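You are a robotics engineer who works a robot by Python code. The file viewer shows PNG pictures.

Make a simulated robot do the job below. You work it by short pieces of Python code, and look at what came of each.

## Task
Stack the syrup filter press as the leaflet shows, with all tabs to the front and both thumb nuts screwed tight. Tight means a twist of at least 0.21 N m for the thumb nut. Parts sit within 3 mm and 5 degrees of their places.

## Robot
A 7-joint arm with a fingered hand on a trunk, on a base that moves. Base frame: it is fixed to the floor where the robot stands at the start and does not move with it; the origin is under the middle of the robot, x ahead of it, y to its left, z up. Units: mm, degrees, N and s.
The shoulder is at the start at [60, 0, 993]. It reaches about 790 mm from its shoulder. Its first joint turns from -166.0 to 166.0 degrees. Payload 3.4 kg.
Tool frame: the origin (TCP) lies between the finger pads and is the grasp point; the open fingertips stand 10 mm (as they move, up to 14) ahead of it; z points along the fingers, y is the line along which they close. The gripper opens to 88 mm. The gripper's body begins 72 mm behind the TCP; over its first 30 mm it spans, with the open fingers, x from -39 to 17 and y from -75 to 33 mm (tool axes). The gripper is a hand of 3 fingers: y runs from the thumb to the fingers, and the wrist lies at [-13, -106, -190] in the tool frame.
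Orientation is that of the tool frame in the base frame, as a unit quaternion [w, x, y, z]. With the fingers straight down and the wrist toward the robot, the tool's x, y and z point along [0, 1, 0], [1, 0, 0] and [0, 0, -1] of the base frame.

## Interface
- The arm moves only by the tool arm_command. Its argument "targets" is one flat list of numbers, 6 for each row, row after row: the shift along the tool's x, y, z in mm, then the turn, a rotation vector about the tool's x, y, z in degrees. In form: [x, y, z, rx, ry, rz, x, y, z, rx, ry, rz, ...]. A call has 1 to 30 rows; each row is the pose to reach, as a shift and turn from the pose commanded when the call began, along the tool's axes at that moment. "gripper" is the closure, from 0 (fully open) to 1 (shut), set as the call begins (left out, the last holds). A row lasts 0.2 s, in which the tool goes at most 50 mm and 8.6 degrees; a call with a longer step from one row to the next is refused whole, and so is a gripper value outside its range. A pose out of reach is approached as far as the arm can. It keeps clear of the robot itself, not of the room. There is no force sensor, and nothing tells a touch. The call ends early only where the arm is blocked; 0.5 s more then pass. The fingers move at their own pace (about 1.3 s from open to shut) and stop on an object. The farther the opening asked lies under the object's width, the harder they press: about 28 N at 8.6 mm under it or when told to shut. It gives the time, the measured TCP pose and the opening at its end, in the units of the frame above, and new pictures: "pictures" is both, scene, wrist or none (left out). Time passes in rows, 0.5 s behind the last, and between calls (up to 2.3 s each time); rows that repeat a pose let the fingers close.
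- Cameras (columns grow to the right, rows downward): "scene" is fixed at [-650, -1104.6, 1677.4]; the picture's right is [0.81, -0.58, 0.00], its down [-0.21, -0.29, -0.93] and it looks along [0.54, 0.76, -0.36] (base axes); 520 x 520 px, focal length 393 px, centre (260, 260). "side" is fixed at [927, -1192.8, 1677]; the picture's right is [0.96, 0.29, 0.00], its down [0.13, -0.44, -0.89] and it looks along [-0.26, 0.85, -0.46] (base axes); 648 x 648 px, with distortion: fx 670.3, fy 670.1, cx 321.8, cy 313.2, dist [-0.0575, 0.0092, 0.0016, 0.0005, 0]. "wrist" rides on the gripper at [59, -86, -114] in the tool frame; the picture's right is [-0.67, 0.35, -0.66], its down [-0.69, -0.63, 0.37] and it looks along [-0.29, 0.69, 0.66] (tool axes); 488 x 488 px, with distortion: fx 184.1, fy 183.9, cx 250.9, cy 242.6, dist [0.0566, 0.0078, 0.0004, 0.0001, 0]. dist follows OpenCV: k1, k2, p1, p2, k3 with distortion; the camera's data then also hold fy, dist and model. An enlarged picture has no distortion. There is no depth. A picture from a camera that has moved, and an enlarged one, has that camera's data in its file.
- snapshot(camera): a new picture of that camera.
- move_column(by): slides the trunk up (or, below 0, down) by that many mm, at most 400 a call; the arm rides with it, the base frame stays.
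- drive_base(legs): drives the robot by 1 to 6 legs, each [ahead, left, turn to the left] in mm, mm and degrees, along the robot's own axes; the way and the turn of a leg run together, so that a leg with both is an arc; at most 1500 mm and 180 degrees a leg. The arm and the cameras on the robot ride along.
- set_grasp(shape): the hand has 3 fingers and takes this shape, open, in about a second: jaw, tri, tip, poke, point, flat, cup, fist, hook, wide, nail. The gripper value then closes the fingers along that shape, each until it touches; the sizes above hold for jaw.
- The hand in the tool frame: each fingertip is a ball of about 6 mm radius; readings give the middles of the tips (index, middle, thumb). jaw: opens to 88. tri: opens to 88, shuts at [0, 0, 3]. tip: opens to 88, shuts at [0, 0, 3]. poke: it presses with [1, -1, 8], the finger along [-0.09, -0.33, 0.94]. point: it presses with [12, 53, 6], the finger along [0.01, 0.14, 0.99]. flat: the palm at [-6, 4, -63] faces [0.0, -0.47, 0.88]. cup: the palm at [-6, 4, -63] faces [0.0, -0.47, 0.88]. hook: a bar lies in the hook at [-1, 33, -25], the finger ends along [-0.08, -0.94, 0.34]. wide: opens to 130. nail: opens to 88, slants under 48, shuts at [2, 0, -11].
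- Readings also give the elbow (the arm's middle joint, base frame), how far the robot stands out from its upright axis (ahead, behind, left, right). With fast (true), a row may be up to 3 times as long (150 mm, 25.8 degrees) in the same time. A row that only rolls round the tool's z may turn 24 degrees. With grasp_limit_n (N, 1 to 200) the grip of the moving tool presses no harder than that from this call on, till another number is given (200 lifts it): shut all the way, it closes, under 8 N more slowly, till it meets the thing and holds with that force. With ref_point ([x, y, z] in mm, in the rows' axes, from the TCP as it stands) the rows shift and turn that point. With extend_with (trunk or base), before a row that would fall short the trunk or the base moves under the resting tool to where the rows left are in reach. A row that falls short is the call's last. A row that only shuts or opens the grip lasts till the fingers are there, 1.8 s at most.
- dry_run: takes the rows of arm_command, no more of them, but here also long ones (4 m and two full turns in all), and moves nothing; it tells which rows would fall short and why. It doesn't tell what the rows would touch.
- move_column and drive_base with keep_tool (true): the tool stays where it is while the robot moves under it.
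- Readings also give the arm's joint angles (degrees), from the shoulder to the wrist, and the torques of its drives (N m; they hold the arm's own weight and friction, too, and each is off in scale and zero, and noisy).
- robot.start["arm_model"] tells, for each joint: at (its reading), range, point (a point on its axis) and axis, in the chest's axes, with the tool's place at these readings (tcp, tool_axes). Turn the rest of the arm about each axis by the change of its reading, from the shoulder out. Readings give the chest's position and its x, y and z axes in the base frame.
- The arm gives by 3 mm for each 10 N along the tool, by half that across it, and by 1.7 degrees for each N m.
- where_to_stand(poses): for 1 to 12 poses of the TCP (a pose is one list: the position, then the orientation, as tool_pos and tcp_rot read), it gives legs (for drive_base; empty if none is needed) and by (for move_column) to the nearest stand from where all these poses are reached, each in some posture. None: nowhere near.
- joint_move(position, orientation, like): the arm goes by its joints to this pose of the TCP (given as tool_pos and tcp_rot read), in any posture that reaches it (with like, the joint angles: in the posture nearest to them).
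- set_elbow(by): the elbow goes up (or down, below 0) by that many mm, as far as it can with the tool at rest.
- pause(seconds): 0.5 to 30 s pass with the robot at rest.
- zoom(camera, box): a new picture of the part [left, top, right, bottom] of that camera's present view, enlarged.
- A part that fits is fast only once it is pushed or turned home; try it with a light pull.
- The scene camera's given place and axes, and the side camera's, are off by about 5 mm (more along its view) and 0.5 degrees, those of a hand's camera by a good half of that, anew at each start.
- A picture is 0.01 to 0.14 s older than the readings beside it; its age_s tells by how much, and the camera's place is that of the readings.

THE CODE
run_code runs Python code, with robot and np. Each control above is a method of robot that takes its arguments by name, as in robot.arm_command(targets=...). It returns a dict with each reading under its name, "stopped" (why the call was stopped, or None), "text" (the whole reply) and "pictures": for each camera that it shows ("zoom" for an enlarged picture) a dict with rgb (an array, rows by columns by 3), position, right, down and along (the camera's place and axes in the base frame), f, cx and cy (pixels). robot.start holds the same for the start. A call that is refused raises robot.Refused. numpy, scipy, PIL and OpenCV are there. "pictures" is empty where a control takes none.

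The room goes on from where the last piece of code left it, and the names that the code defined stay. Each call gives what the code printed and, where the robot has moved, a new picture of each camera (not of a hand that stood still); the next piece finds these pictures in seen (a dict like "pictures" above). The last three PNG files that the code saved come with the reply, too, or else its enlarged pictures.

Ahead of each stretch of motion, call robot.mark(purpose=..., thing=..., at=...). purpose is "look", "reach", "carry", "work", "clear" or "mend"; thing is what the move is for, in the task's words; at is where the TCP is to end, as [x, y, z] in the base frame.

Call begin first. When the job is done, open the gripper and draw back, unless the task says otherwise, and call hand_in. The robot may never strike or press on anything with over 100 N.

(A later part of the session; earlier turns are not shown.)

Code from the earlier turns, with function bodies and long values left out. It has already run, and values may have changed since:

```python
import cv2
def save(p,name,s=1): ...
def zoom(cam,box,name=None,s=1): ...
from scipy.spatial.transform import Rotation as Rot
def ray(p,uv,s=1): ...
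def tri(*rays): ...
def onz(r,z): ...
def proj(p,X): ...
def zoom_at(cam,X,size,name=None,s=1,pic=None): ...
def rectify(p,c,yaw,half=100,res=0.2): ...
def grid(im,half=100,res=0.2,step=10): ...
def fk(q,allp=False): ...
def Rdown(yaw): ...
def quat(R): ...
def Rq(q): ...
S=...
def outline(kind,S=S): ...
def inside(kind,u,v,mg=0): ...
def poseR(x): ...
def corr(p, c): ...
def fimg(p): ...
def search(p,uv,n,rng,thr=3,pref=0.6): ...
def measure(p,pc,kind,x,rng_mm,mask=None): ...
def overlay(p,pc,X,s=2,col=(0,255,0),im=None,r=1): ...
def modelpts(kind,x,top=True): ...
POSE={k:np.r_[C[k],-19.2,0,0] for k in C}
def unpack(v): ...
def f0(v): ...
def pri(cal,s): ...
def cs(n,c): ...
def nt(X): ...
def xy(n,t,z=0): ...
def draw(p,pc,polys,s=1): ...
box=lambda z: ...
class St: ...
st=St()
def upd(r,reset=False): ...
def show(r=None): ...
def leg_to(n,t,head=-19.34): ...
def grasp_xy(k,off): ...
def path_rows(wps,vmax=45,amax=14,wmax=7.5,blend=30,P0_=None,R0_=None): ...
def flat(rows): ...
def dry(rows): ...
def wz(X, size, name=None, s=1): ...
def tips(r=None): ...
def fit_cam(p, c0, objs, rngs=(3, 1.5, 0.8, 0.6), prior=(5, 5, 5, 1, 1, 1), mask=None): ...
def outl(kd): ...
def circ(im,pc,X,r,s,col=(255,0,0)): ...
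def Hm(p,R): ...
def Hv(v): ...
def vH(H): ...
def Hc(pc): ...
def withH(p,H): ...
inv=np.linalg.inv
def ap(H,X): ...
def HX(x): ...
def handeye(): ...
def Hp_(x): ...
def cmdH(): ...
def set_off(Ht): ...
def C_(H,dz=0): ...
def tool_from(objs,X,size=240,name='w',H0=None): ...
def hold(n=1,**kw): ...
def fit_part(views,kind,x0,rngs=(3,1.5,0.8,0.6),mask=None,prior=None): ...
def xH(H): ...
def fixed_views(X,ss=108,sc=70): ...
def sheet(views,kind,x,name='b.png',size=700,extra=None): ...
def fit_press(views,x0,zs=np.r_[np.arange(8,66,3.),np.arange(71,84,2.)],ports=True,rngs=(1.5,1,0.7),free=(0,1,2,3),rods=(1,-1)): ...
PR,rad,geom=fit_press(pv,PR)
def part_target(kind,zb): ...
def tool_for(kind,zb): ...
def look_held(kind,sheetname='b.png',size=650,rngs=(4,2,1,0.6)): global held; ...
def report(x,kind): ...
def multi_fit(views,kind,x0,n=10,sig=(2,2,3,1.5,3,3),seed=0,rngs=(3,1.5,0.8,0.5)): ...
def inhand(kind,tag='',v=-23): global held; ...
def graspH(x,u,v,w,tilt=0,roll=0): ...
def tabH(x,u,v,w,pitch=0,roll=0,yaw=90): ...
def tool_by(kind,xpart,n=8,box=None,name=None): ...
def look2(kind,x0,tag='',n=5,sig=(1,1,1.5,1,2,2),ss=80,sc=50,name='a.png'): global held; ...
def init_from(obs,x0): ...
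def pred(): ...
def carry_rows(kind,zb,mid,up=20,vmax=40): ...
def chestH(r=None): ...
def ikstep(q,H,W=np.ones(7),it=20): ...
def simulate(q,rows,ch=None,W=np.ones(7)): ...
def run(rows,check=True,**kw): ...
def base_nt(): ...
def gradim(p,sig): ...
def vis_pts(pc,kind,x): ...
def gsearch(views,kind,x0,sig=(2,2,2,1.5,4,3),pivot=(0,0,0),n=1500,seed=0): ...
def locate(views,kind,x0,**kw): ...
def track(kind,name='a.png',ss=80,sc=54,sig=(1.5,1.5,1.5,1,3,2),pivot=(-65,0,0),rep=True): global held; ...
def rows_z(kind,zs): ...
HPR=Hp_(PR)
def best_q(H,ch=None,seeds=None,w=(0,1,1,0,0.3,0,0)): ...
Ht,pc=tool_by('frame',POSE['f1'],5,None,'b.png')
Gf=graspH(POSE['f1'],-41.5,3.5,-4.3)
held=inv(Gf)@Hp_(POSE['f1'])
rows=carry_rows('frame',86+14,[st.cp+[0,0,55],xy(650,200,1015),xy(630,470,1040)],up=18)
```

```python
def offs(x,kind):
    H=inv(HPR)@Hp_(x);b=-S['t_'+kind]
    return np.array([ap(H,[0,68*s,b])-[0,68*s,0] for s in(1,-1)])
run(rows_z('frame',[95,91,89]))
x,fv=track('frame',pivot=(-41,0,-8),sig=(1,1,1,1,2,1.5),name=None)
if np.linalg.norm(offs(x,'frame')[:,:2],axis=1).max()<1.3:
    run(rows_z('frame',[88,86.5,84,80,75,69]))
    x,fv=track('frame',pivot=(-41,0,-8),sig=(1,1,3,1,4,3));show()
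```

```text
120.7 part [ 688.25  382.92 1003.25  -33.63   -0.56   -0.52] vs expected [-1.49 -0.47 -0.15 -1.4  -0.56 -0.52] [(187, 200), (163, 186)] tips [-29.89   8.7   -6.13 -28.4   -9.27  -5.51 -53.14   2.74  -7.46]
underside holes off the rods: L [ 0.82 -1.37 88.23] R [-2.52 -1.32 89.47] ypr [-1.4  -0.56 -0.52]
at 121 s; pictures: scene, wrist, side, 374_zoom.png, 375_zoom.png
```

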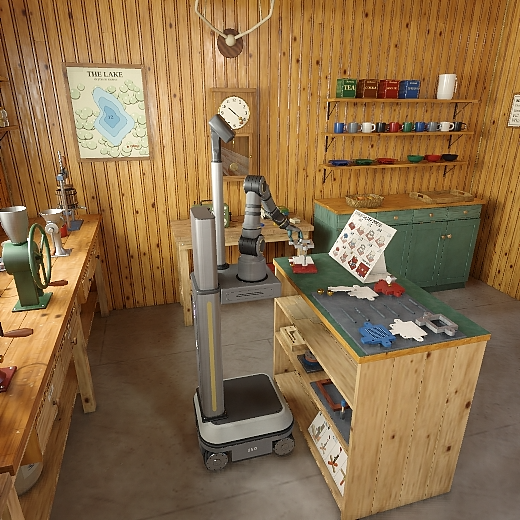

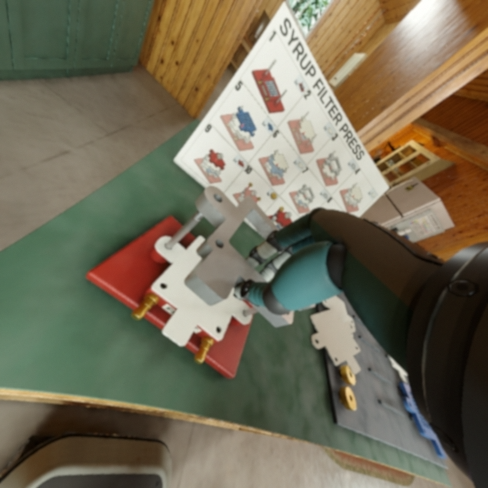

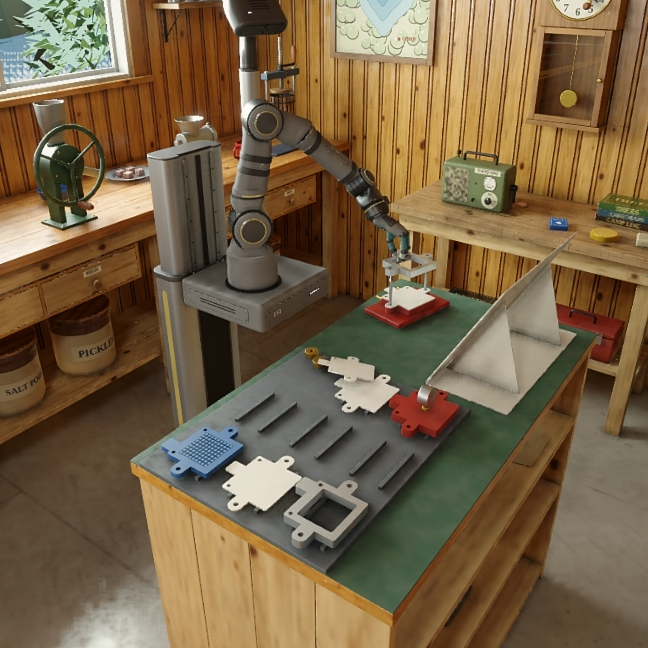

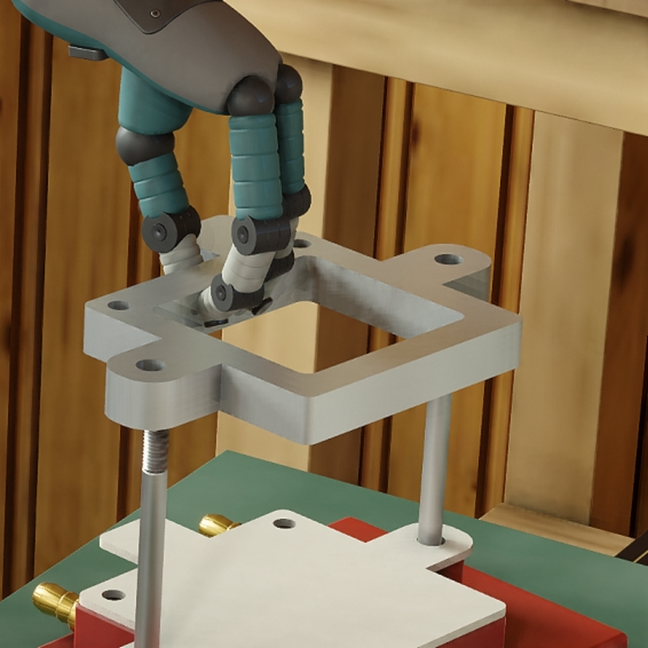

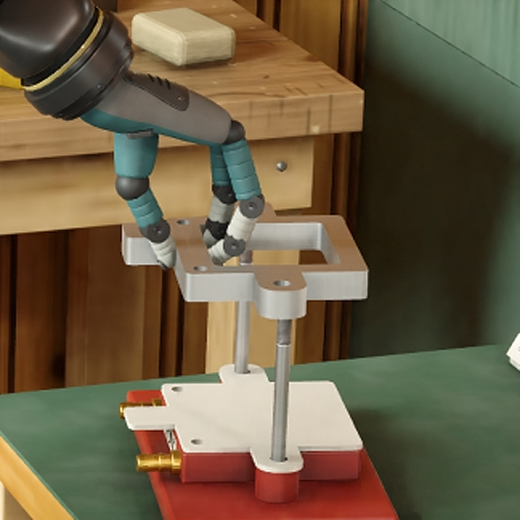

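```python
print(st.r['fingertips'],np.degrees(Rot.from_matrix(st.R@st.cR.T).as_rotvec()),st.p-st.cp)
run(rows_z('frame',[88.5]))
x,fv=track('frame',pivot=(-41,0,-8),sig=(1,1,1,1,2,1.5));print(st.r['fingertips'])
if np.linalg.norm(offs(x,'frame')[:,:2],axis=1).max()<1.3:
    run(rows_z('frame',[87,84.5,81,76,69]))
    x,fv=track('frame',pivot=(-41,0,-8),sig=(1,1,3,1,4,3));show()
```

```text
[[4.8, 10.3, 3.8], [-13.2, 11.0, 2.8], [0.0, -13.2, 2.1]] [ 0.09  0.   -0.05] [0.49 0.2  0.59]
121.3 part [ 689.91  383.91 1003.02  -31.12    0.01   -0.22] vs expected [ 0.18  0.52  0.12  1.11  0.01 -0.22] [(184, 204), (163, 189)] tips [-29.6    8.77  -6.22 -28.46  -9.23  -5.67 -52.95   1.96  -7.41]
underside holes off the rods: L [-1.44  0.46 88.36] R [ 1.19  0.48 88.88] ypr [ 1.11  0.01 -0.22]
[[4.8, 10.3, 3.8], [-13.2, 11.0, 2.8], [-1.3, -13.2, 1.9]]
at 121 s; pictures: scene, wrist, side, a.png
```

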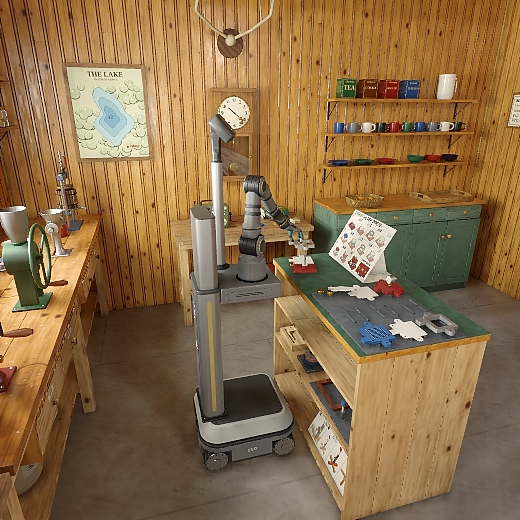

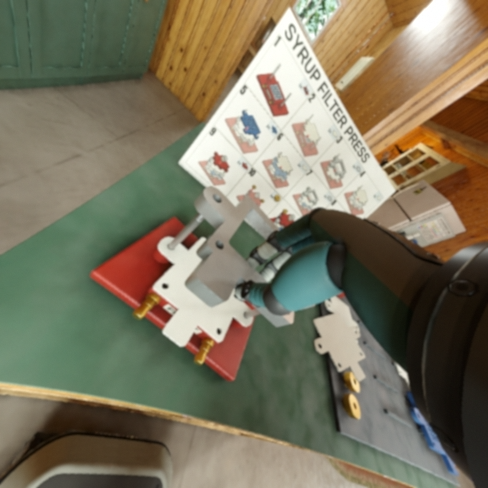

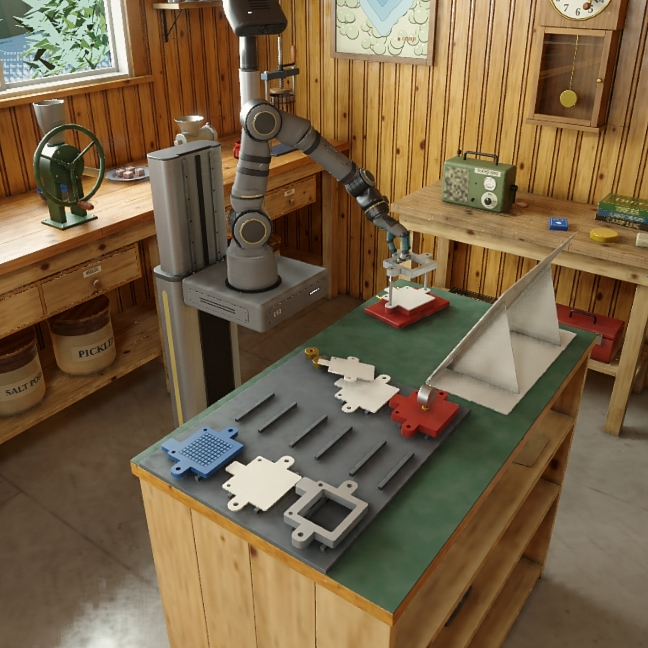

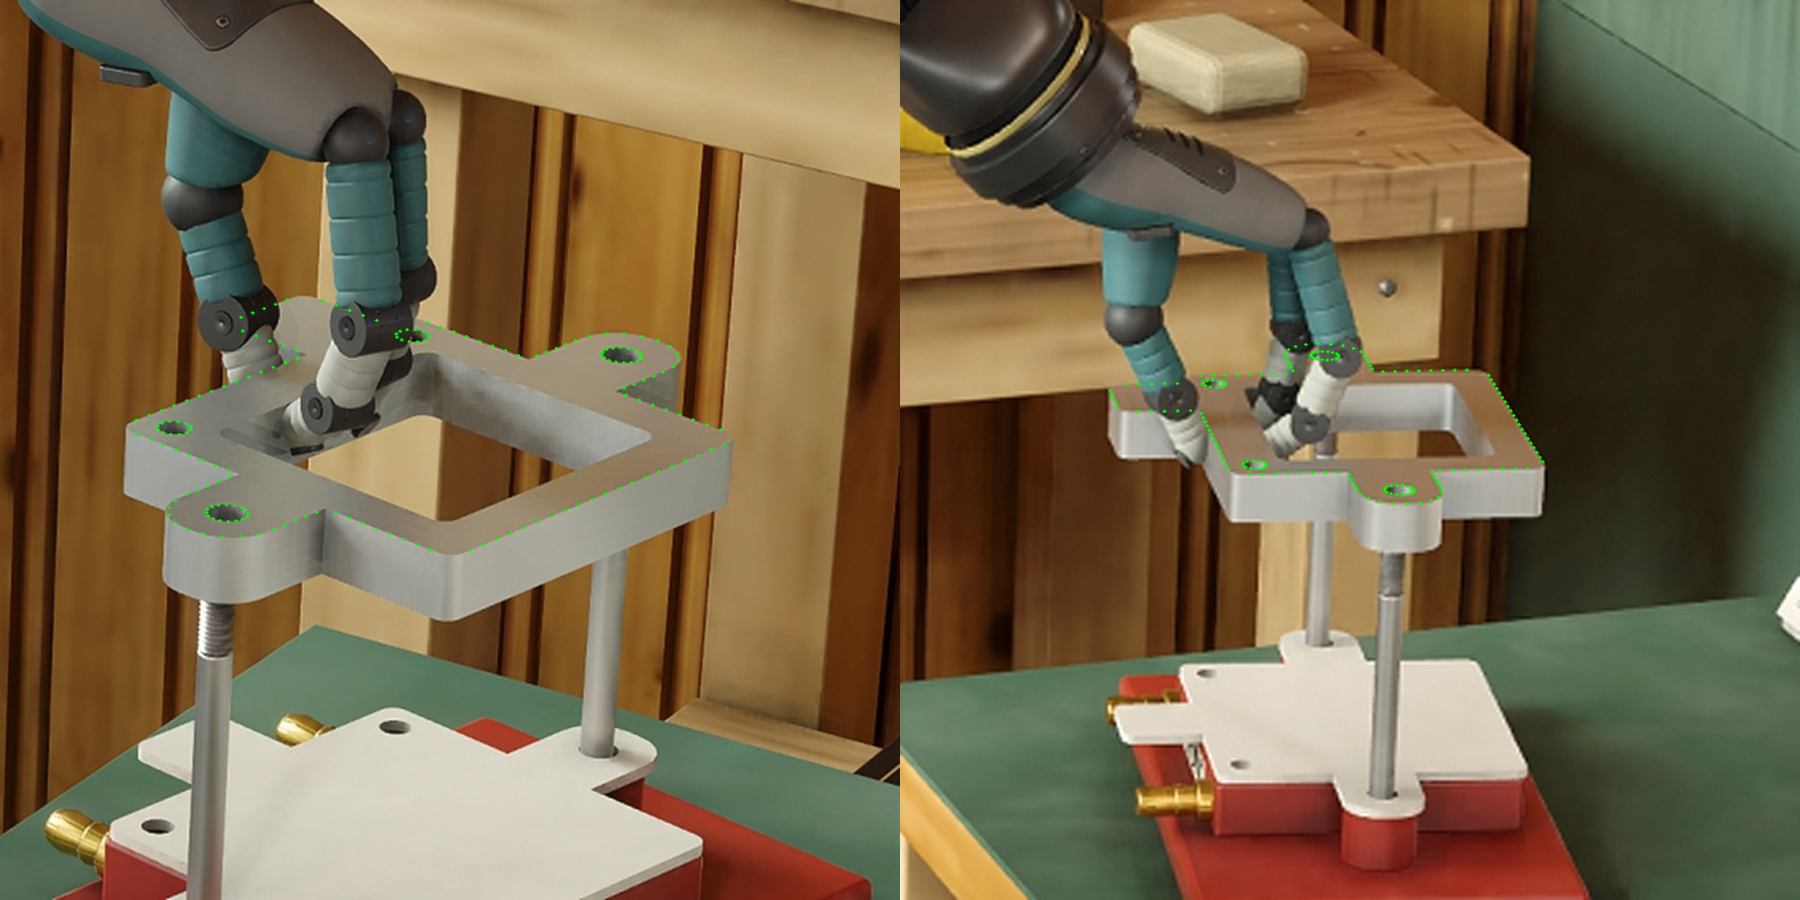

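```python
def blendH(A,B,s):
    return A@Hv(vH(inv(A)@B)*s)
held_now=held.copy()
held_prev=inv(Hm(st.cp-st.dp,st.cR))@part_target('frame',88.5)
held=blendH(held_prev,held_now,0.55)
run(rows_z('frame',[87.5,86,84,81.5,79]))
held_cmd=held.copy()
x,fv=track('frame',pivot=(-41,0,-8),sig=(1,1,3,1,4,3));show()
```

```text
122.9 part [690.96 389.44 994.58 -26.5   -5.38   4.27] vs expected [ 1.23  6.04  1.17  5.73 -5.38  4.27] [(51, 88), (71, 134)] tips [-32.07   5.94  -4.56 -28.12 -12.59  -3.23 -53.29  -2.81  -3.44]
underside holes off the rods: L [-8.06  6.53 85.33] R [ 6.42  7.68 75.25] ypr [ 5.73 -5.38  4.27]
{'stopped': None, 'clock': 122.9, 'tool_pos': [656.6, 413.4, 987.7], 'grip_width': 5.2, 'fingertips': [[5.1, 5.9, 3.0], [-13.2, 11.0, 2.8], [-5.0, -14.7, 1.7]], 'joint angles': [-50.0, 2.7, 3.5, 130.7, -64.1, 43.1, 112.0], 'joint torques': [0.99, -7.44, 0.33, -6.12, -0.83, 0.43, 0.15], 'robot x, y, heading': [234.7, 314.0, -19.2], 'trunk travel left (down, up)': [-566.0, 24.0]}
 err pos [ 0.76  1.59 -0.13] rot [-0.15  0.15  0.11]
at 123 s; pictures: scene, wrist, side, a.png
```

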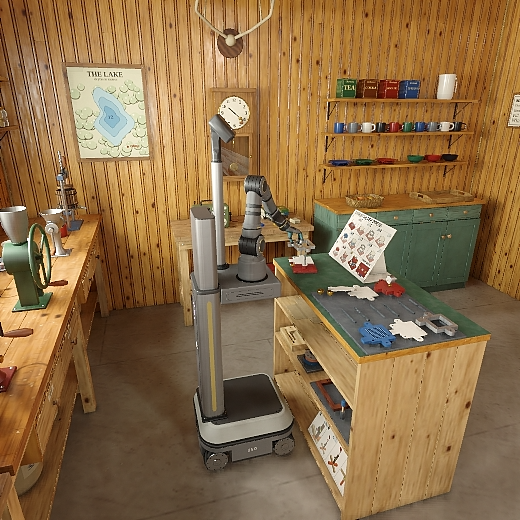

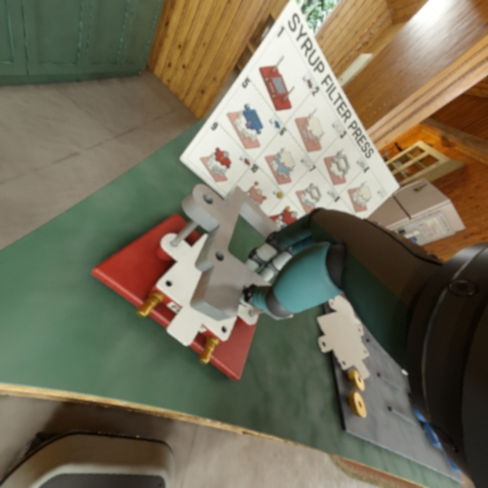

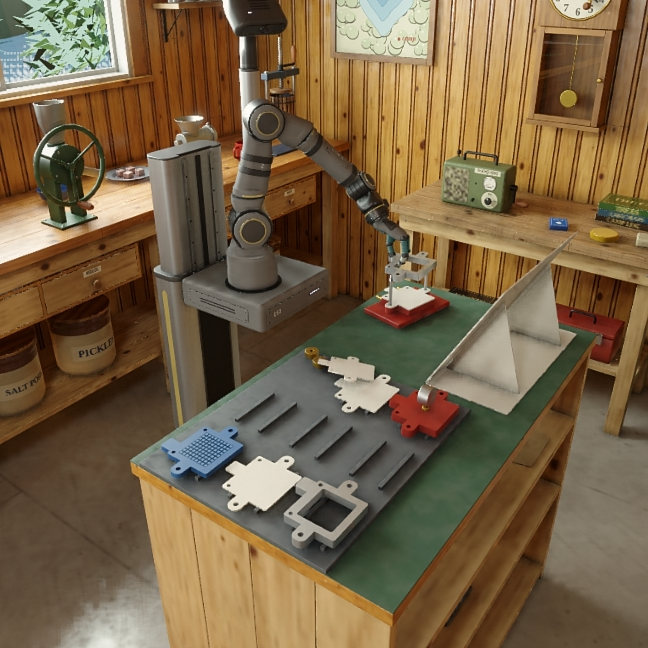

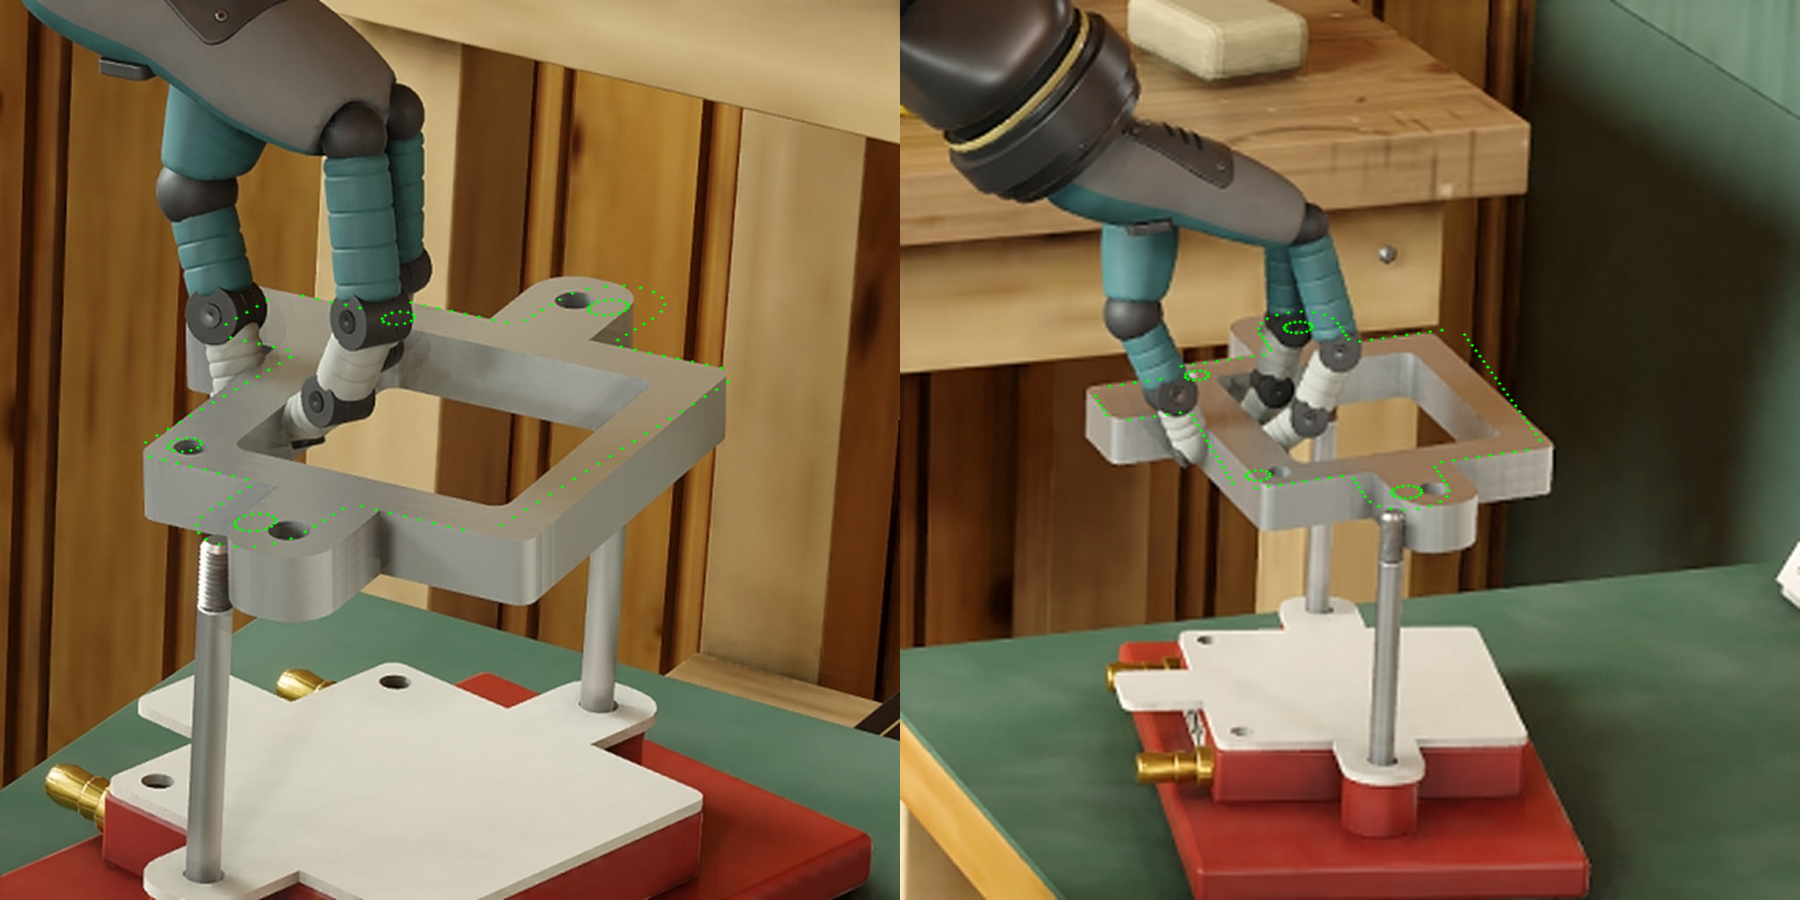

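```python
x0=init_from([((0,68),fv[0],(572,300)),((0,-68),fv[0],(288,531)),((-41,-41),fv[0],(186,446)),((0,-68),fv[1],(533,490)),((-41,-41),fv[1],(378,472))],x)
x,q=locate(fv,'frame',x0,sig=(1,1,1,1,2,2));print(x,q);report(x,'frame')
held=inv(Hm(st.cp-st.dp,st.cR))@Hp_(x);print(ap(inv(held),st.r['fingertips']))
robot.mark(purpose='mend',thing='frame',at=[float(v) for v in st.cp+[0,0,18]])
run(path_rows([(st.cp+[0,0,18],None)],amax=5));show()
x,fv=track('frame',pivot=(-41,0,-8),sig=(1.5,1.5,2,4,5,4))
```

```text
[690.95 389.54 994.53 -18.61  -1.89   3.84] [(174, 191), (176, 204)]
underside holes off the rods: L [-18.11   4.91  84.72] R [14.13  9.11 75.62] ypr [13.62 -1.89  3.84]
[[-30.56  10.02  -6.73]
 [-29.2   -8.87  -5.18]
 [-52.77   4.15  -7.13]]
{'stopped': None, 'clock': 124.1, 'tool_pos': [655.9, 413.1, 1006.1], 'grip_width': 5.8, 'fingertips': [[5.5, 6.8, 2.9], [-8.6, 10.3, 3.2], [-1.7, -15.6, 2.8]], 'joint angles': [-49.9, 0.3, 3.7, 129.6, -61.2, 45.0, 108.1], 'joint torques': [0.7, -6.62, 0.45, -5.11, -0.52, 0.71, 0.15], 'robot x, y, heading': [234.7, 314.0, -19.2], 'trunk travel left (down, up)': [-566.0, 24.0]}
 err pos [0.06 1.29 0.27] rot [-0.24 -0.16  0.11]
124.1 part [ 692.15  389.84 1011.66  -21.39   -2.53    8.9 ] vs expected [ 1.21  0.3  -0.87 -2.78 -0.64  5.06] [(178, 195), (189, 209)] tips [-31.13   7.69  -5.85 -29.76  -6.65  -3.92 -54.29   3.7   -7.08]
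underside holes off the rods: L [-14.26   7.2  107.98] R [11.92 11.41 86.95] ypr [10.84 -2.53  8.9 ]
at 124 s; pictures: scene, wrist, side, a.png
```

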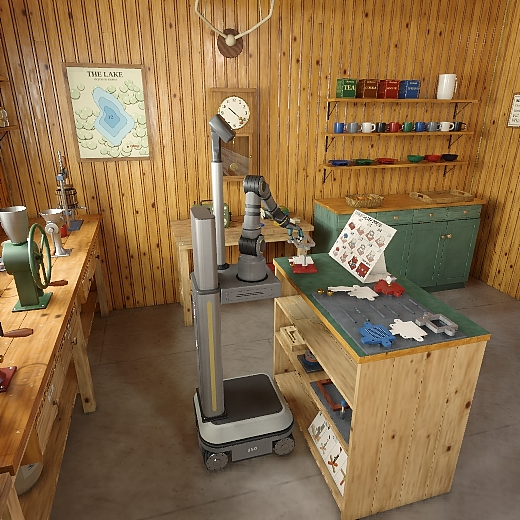

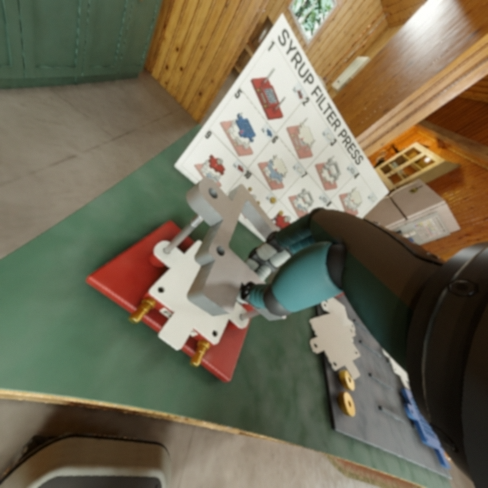

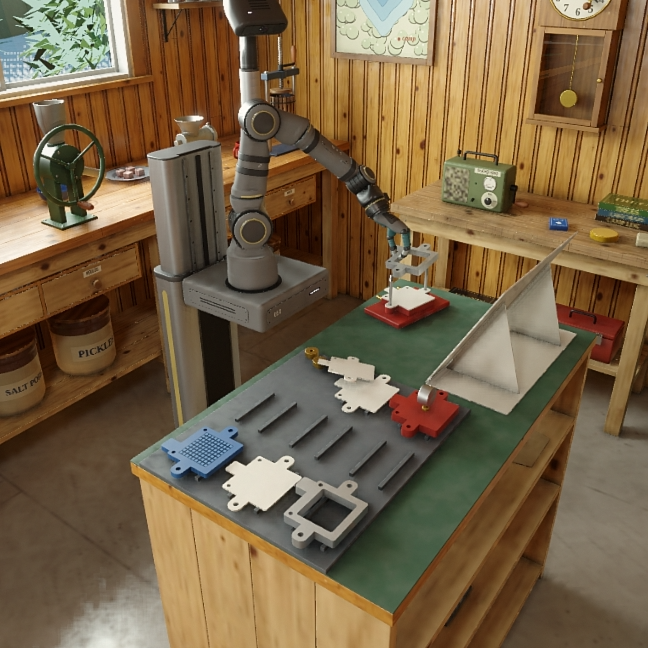

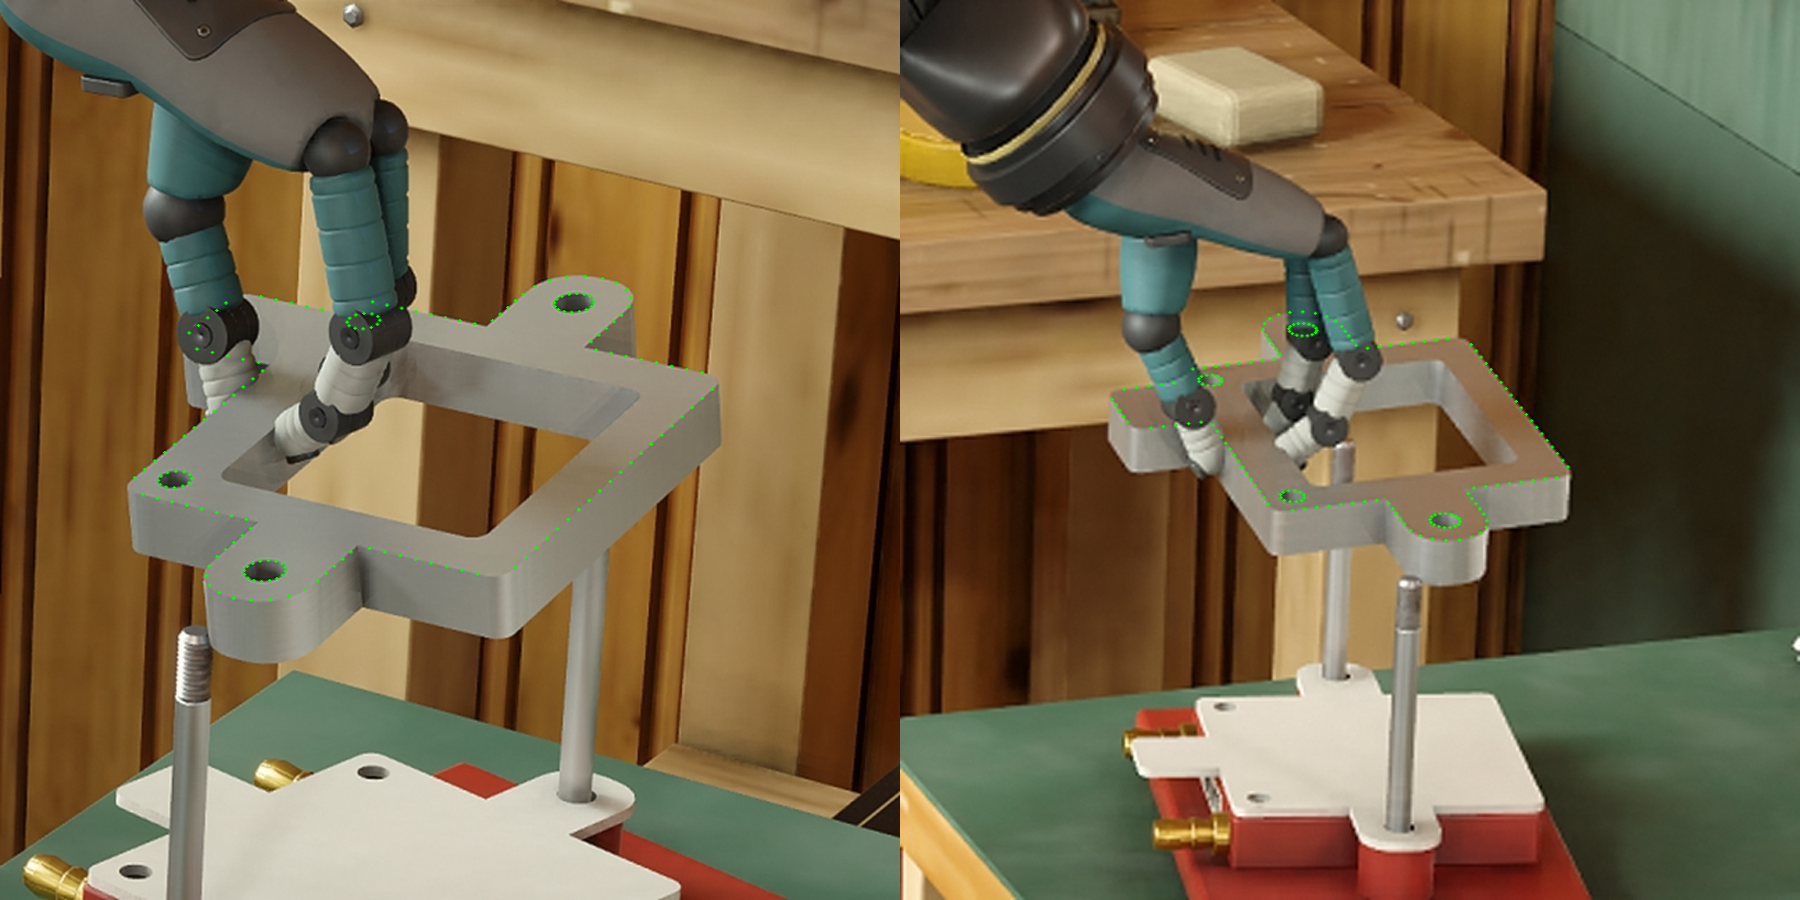

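```python
robot.mark(purpose='carry',thing='frame',at=[float(v) for v in tool_for('frame',3)[:3,3]])
rows=path_rows([C_(tool_for('frame',86+12))],amax=12,wmax=6)
run(rows,grasp_limit_n=18);show()
x,fv=track('frame',pivot=(-41,0,-8),sig=(1.5,1.5,2,4,5,4))
upd(robot.pause(seconds=0.8));print(st.r['fingertips'])
x,fv=track('frame',pivot=(-41,0,-8),sig=(1.5,1.5,2,3,3,3))
```

```text
{'stopped': None, 'clock': 125.7, 'tool_pos': [657.9, 412.3, 1008.4], 'grip_width': 7.9, 'fingertips': [[6.1, 8.0, 2.1], [-8.9, 12.8, 4.1], [1.8, -15.8, 2.7]], 'joint angles': [-51.3, 9.6, 5.2, 117.2, -52.3, 61.9, 104.1], 'joint torques': [0.85, -7.99, 0.34, -4.83, -0.21, 1.51, 0.07], 'robot x, y, heading': [234.7, 314.0, -19.2], 'trunk travel left (down, up)': [-566.0, 24.0]}
 err pos [0.84 1.02 0.71] rot [-0.1  -0.27  0.15]
125.7 part [ 694.48  392.11 1013.1   -24.45   -2.41    9.46] vs expected [ 4.75  8.71  0.69  7.77 -2.41  9.46] [(176, 193), (160, 203)] tips [-29.47   1.54  -4.79 -28.93 -14.03  -1.71 -53.52   3.47  -6.57]
underside holes off the rods: L [ -9.86  11.   110.09] R [ 9.21 14.21 87.76] ypr [ 7.77 -2.41  9.46]
[[9.9, 10.2, 3.3], [-8.6, 7.6, 1.8], [8.1, -13.6, 2.6]]
126.5 part [ 689.32  383.3  1008.    -35.91    4.72   15.26] vs expected [ -5.17  -8.81  -5.1  -11.46   7.13   5.8 ] [(33, 70), (31, 75)] tips [-27.22   8.54  -6.82 -31.82  -7.83   1.06 -50.85   7.68 -10.17]
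underside holes off the rods: L [  4.38   1.36 112.05] R [-6.99  6.61 76.38] ypr [-3.68  4.72 15.26]
at 126 s; pictures: scene, wrist, side, a.png
```

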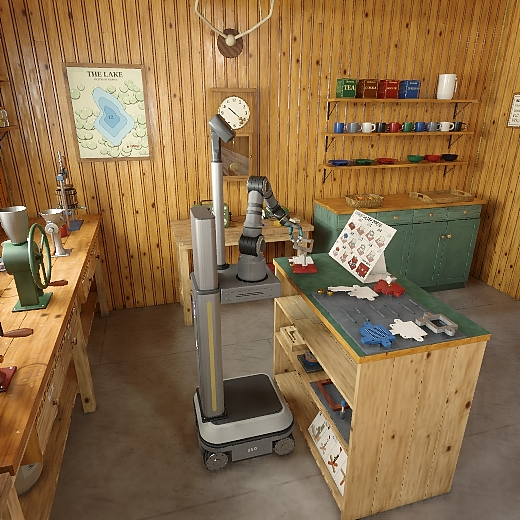

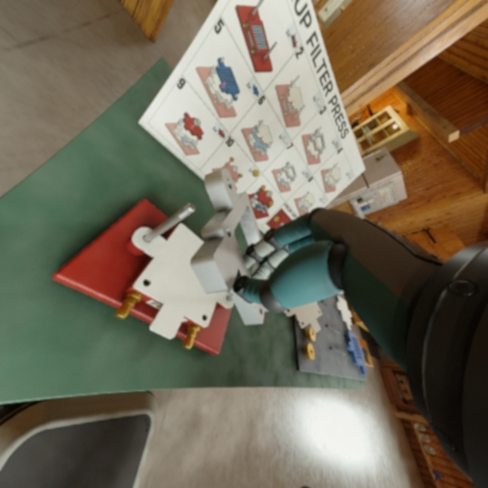

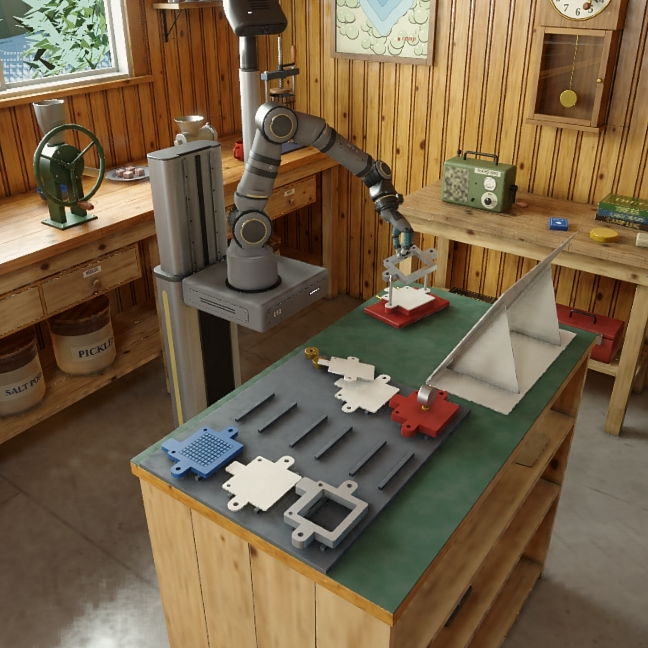

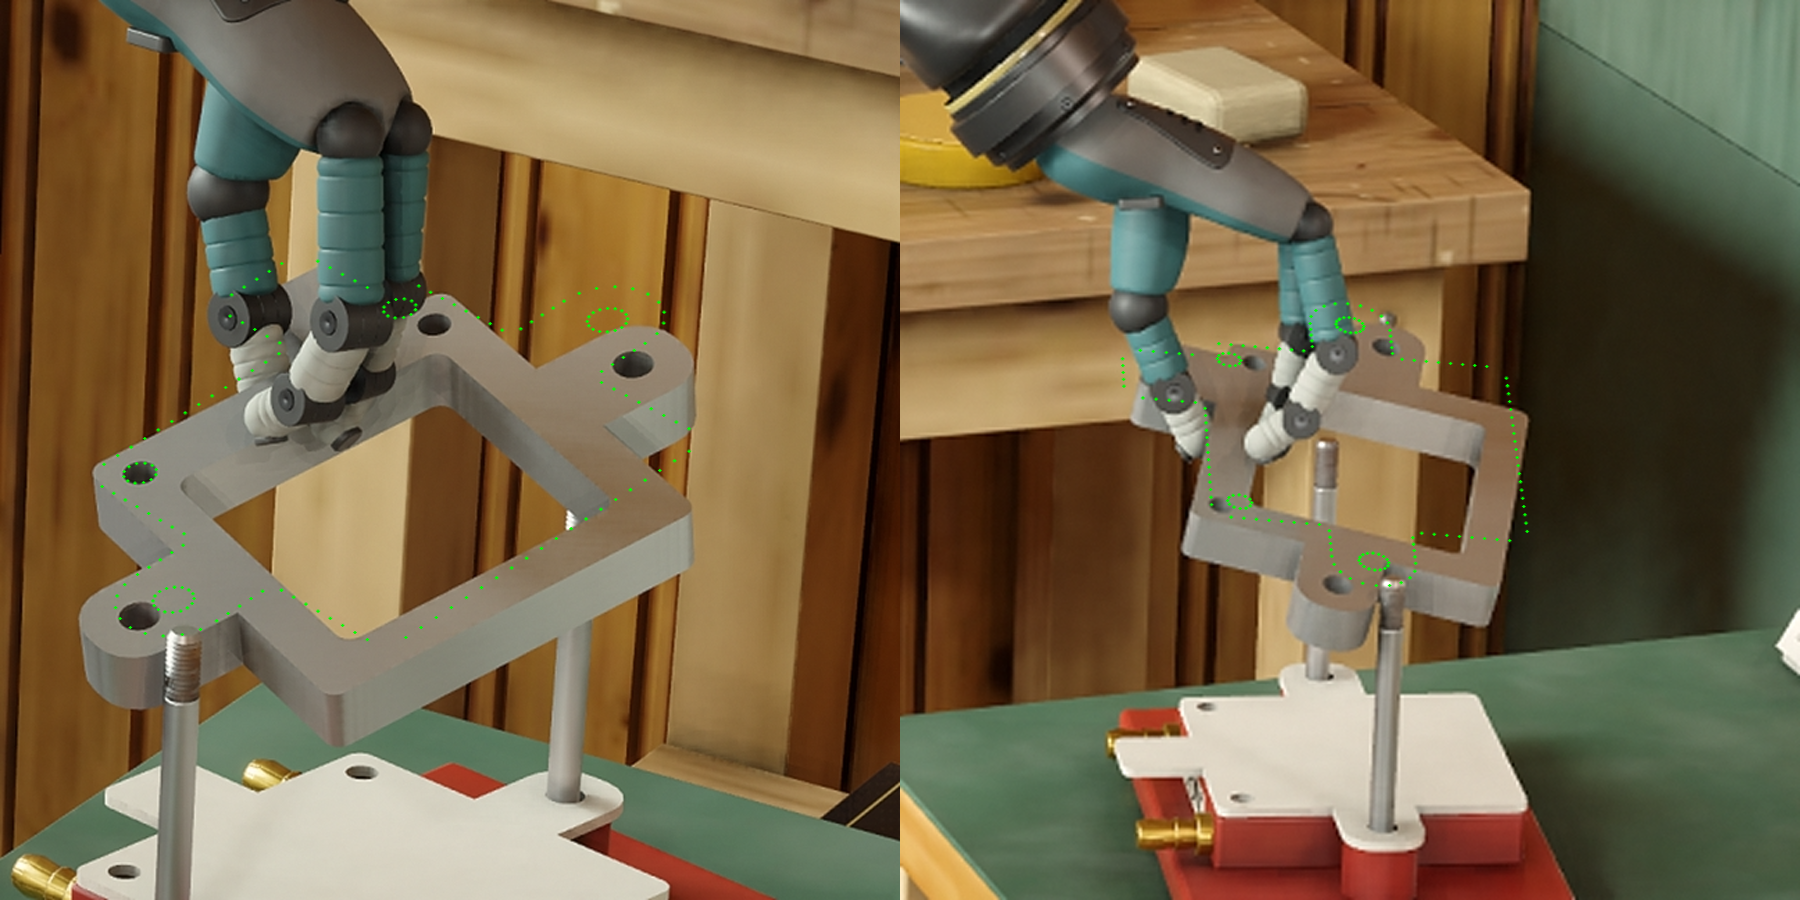

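```python
show()
X0=np.array([690,395,1000.])
fv=fixed_views(X0,130,90)
save(np.hstack([cv2.resize(p['rgb'],(900,900),interpolation=cv2.INTER_CUBIC) for p in fv]),'a.png')
w=robot.snapshot(camera='wrist')['pictures']['wrist']
save(cv2.resize(w['rgb'],None,fx=2,fy=2,interpolation=cv2.INTER_CUBIC),'b.png')
```

```text
{'stopped': None, 'clock': 126.5, 'tool_pos': [656.9, 411.5, 1007.8], 'grip_width': 7.0, 'fingertips': [[9.9, 10.2, 3.3], [-8.6, 7.6, 1.8], [8.1, -13.6, 2.6]], 'joint angles': [-51.2, 9.7, 5.1, 117.1, -52.1, 62.1, 104.2], 'joint torques': [0.99, -8.47, 0.12, -5.94, -1.21, 0.64, 0.03], 'robot x, y, heading': [234.7, 314.0, -19.2], 'trunk travel left (down, up)': [-566.0, 24.0]}
 err pos [-0.16  0.22  0.11] rot [ 0.02  0.   -0.29]
at 126 s; pictures: a.png, b.png
```

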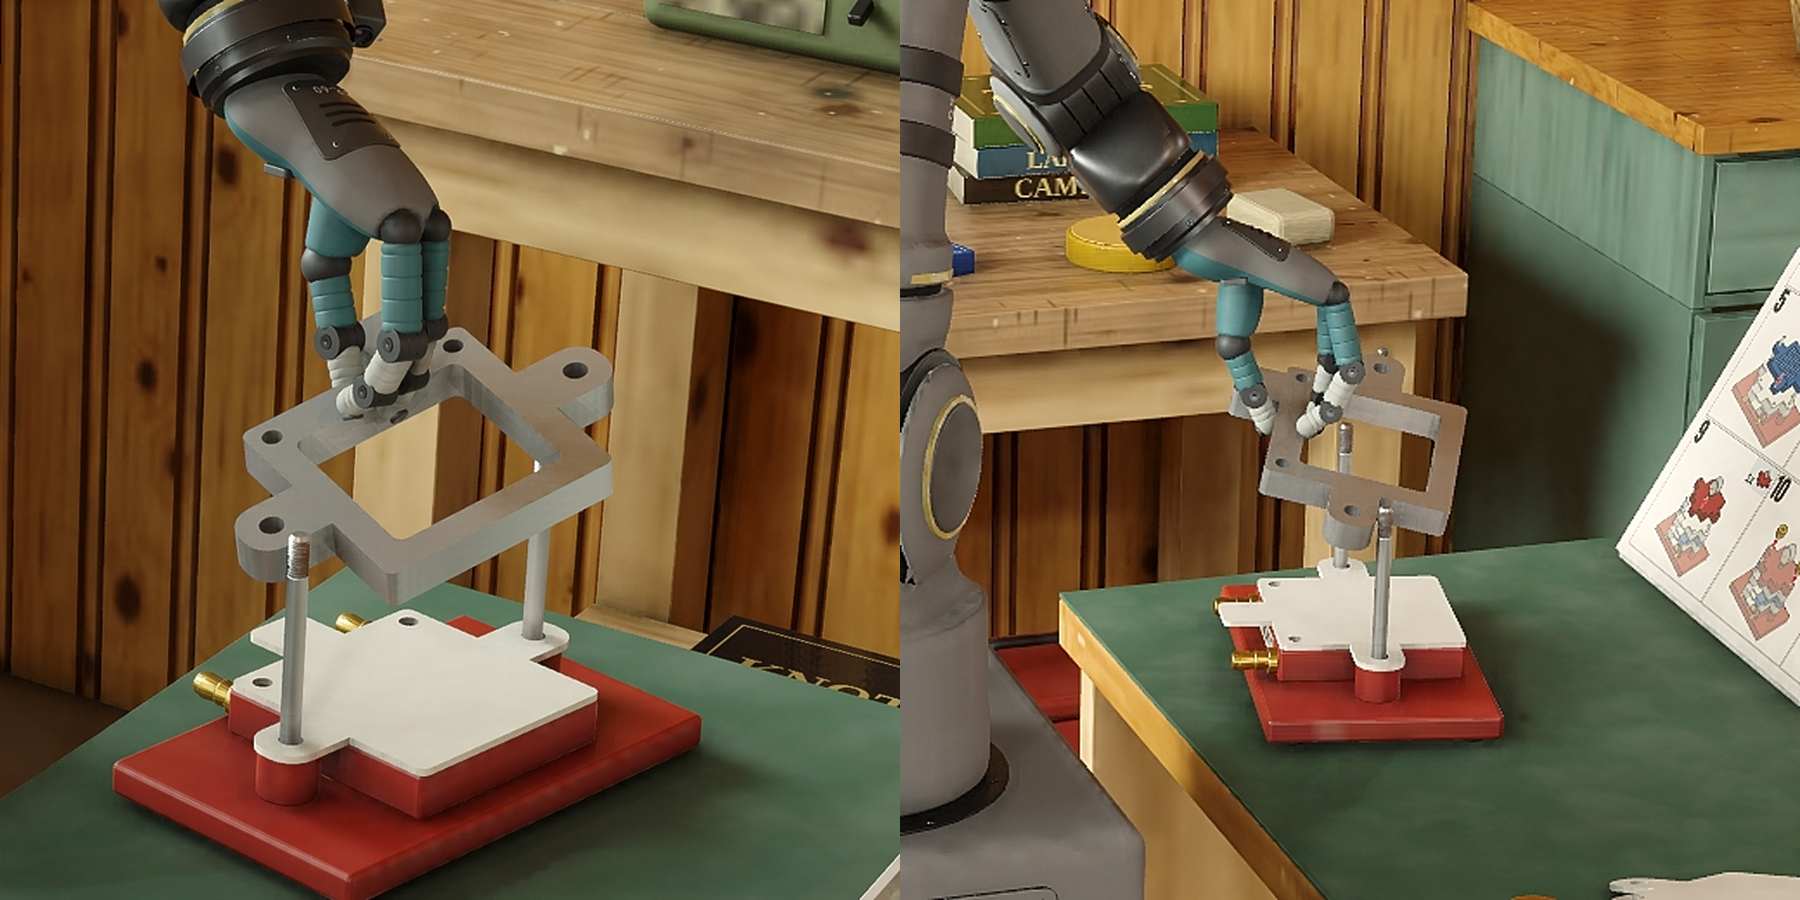

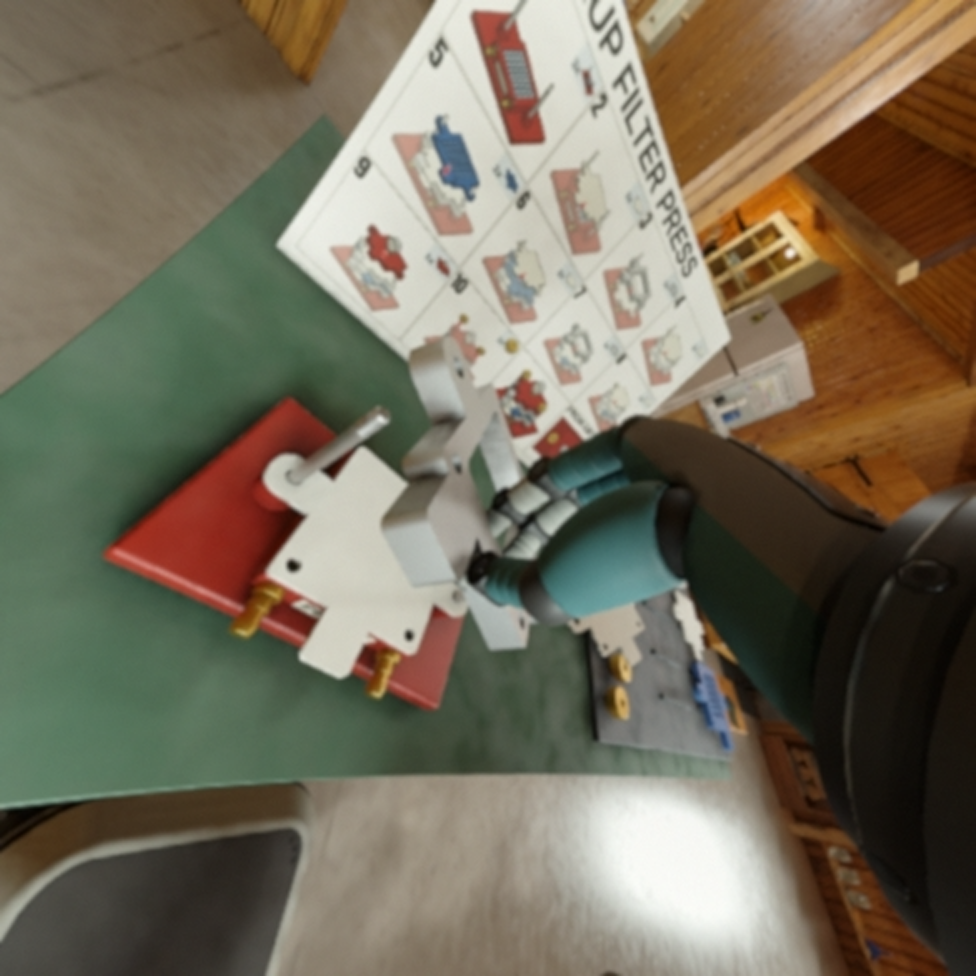

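```python
obs=[((0,68),fv[0],(575,370)),((0,-68),fv[0],(271,525)),((-41,41),fv[0],(453,346)),((-41,-41),fv[0],(271,437)),
     ((0,68),fv[1],(481,368)),((0,-68),fv[1],(451,511)),((-41,-41),fv[1],(382,463)),((-41,41),fv[1],(400,378))]
x0=init_from(obs,np.array([690,390,1010,-40,10,15.]))
print(x0)
x,q=fit_part(fv,'frame',x0,(1.5,1,0.7,0.5));print(x,q)
report(x,'frame')
sheet(fv,'frame',x,'a.png',900)
Ht=Hm(st.cp-st.dp,st.dR.T@st.cR)
held=inv(Ht)@Hp_(x)
print('tips in part',ap(inv(held),st.r['fingertips']))
print('tool in part',xH(inv(held)), inv(held))
print('press',fit_press(fv,PR))
```

```text
[ 688.45  382.38 1000.76  -44.11   10.95   16.11]
[ 688.8   381.77 1000.86  -43.99   11.11   16.1 ] [(188, 204), (178, 198)]
underside holes off the rods: L [ 14.96  -1.7  105.88] R [-18.79   7.86  68.87] ypr [-11.77  11.11  16.1 ]
tips in part [[-29.75   7.05  -2.74]
 [-32.17  -9.63   5.46]
 [-52.62   2.21  -7.61]]
tool in part [-40.2   -2.2    1.53  91.71  24.15 163.37] [[ -0.03   0.95   0.3  -40.2 ]
 [  0.91   0.15  -0.38  -2.2 ]
 [ -0.41   0.26  -0.87   1.53]
 [  0.     0.     0.     1.  ]]
press (array([689.77, 383.44, 898.18, -32.23,   0.  ,   0.  ]), array([3.95, 3.78, 4.16]), <function fit_press.<locals>.geom at 0x7f79e03e91c0>)
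at 126 s; pictures: a.png
```

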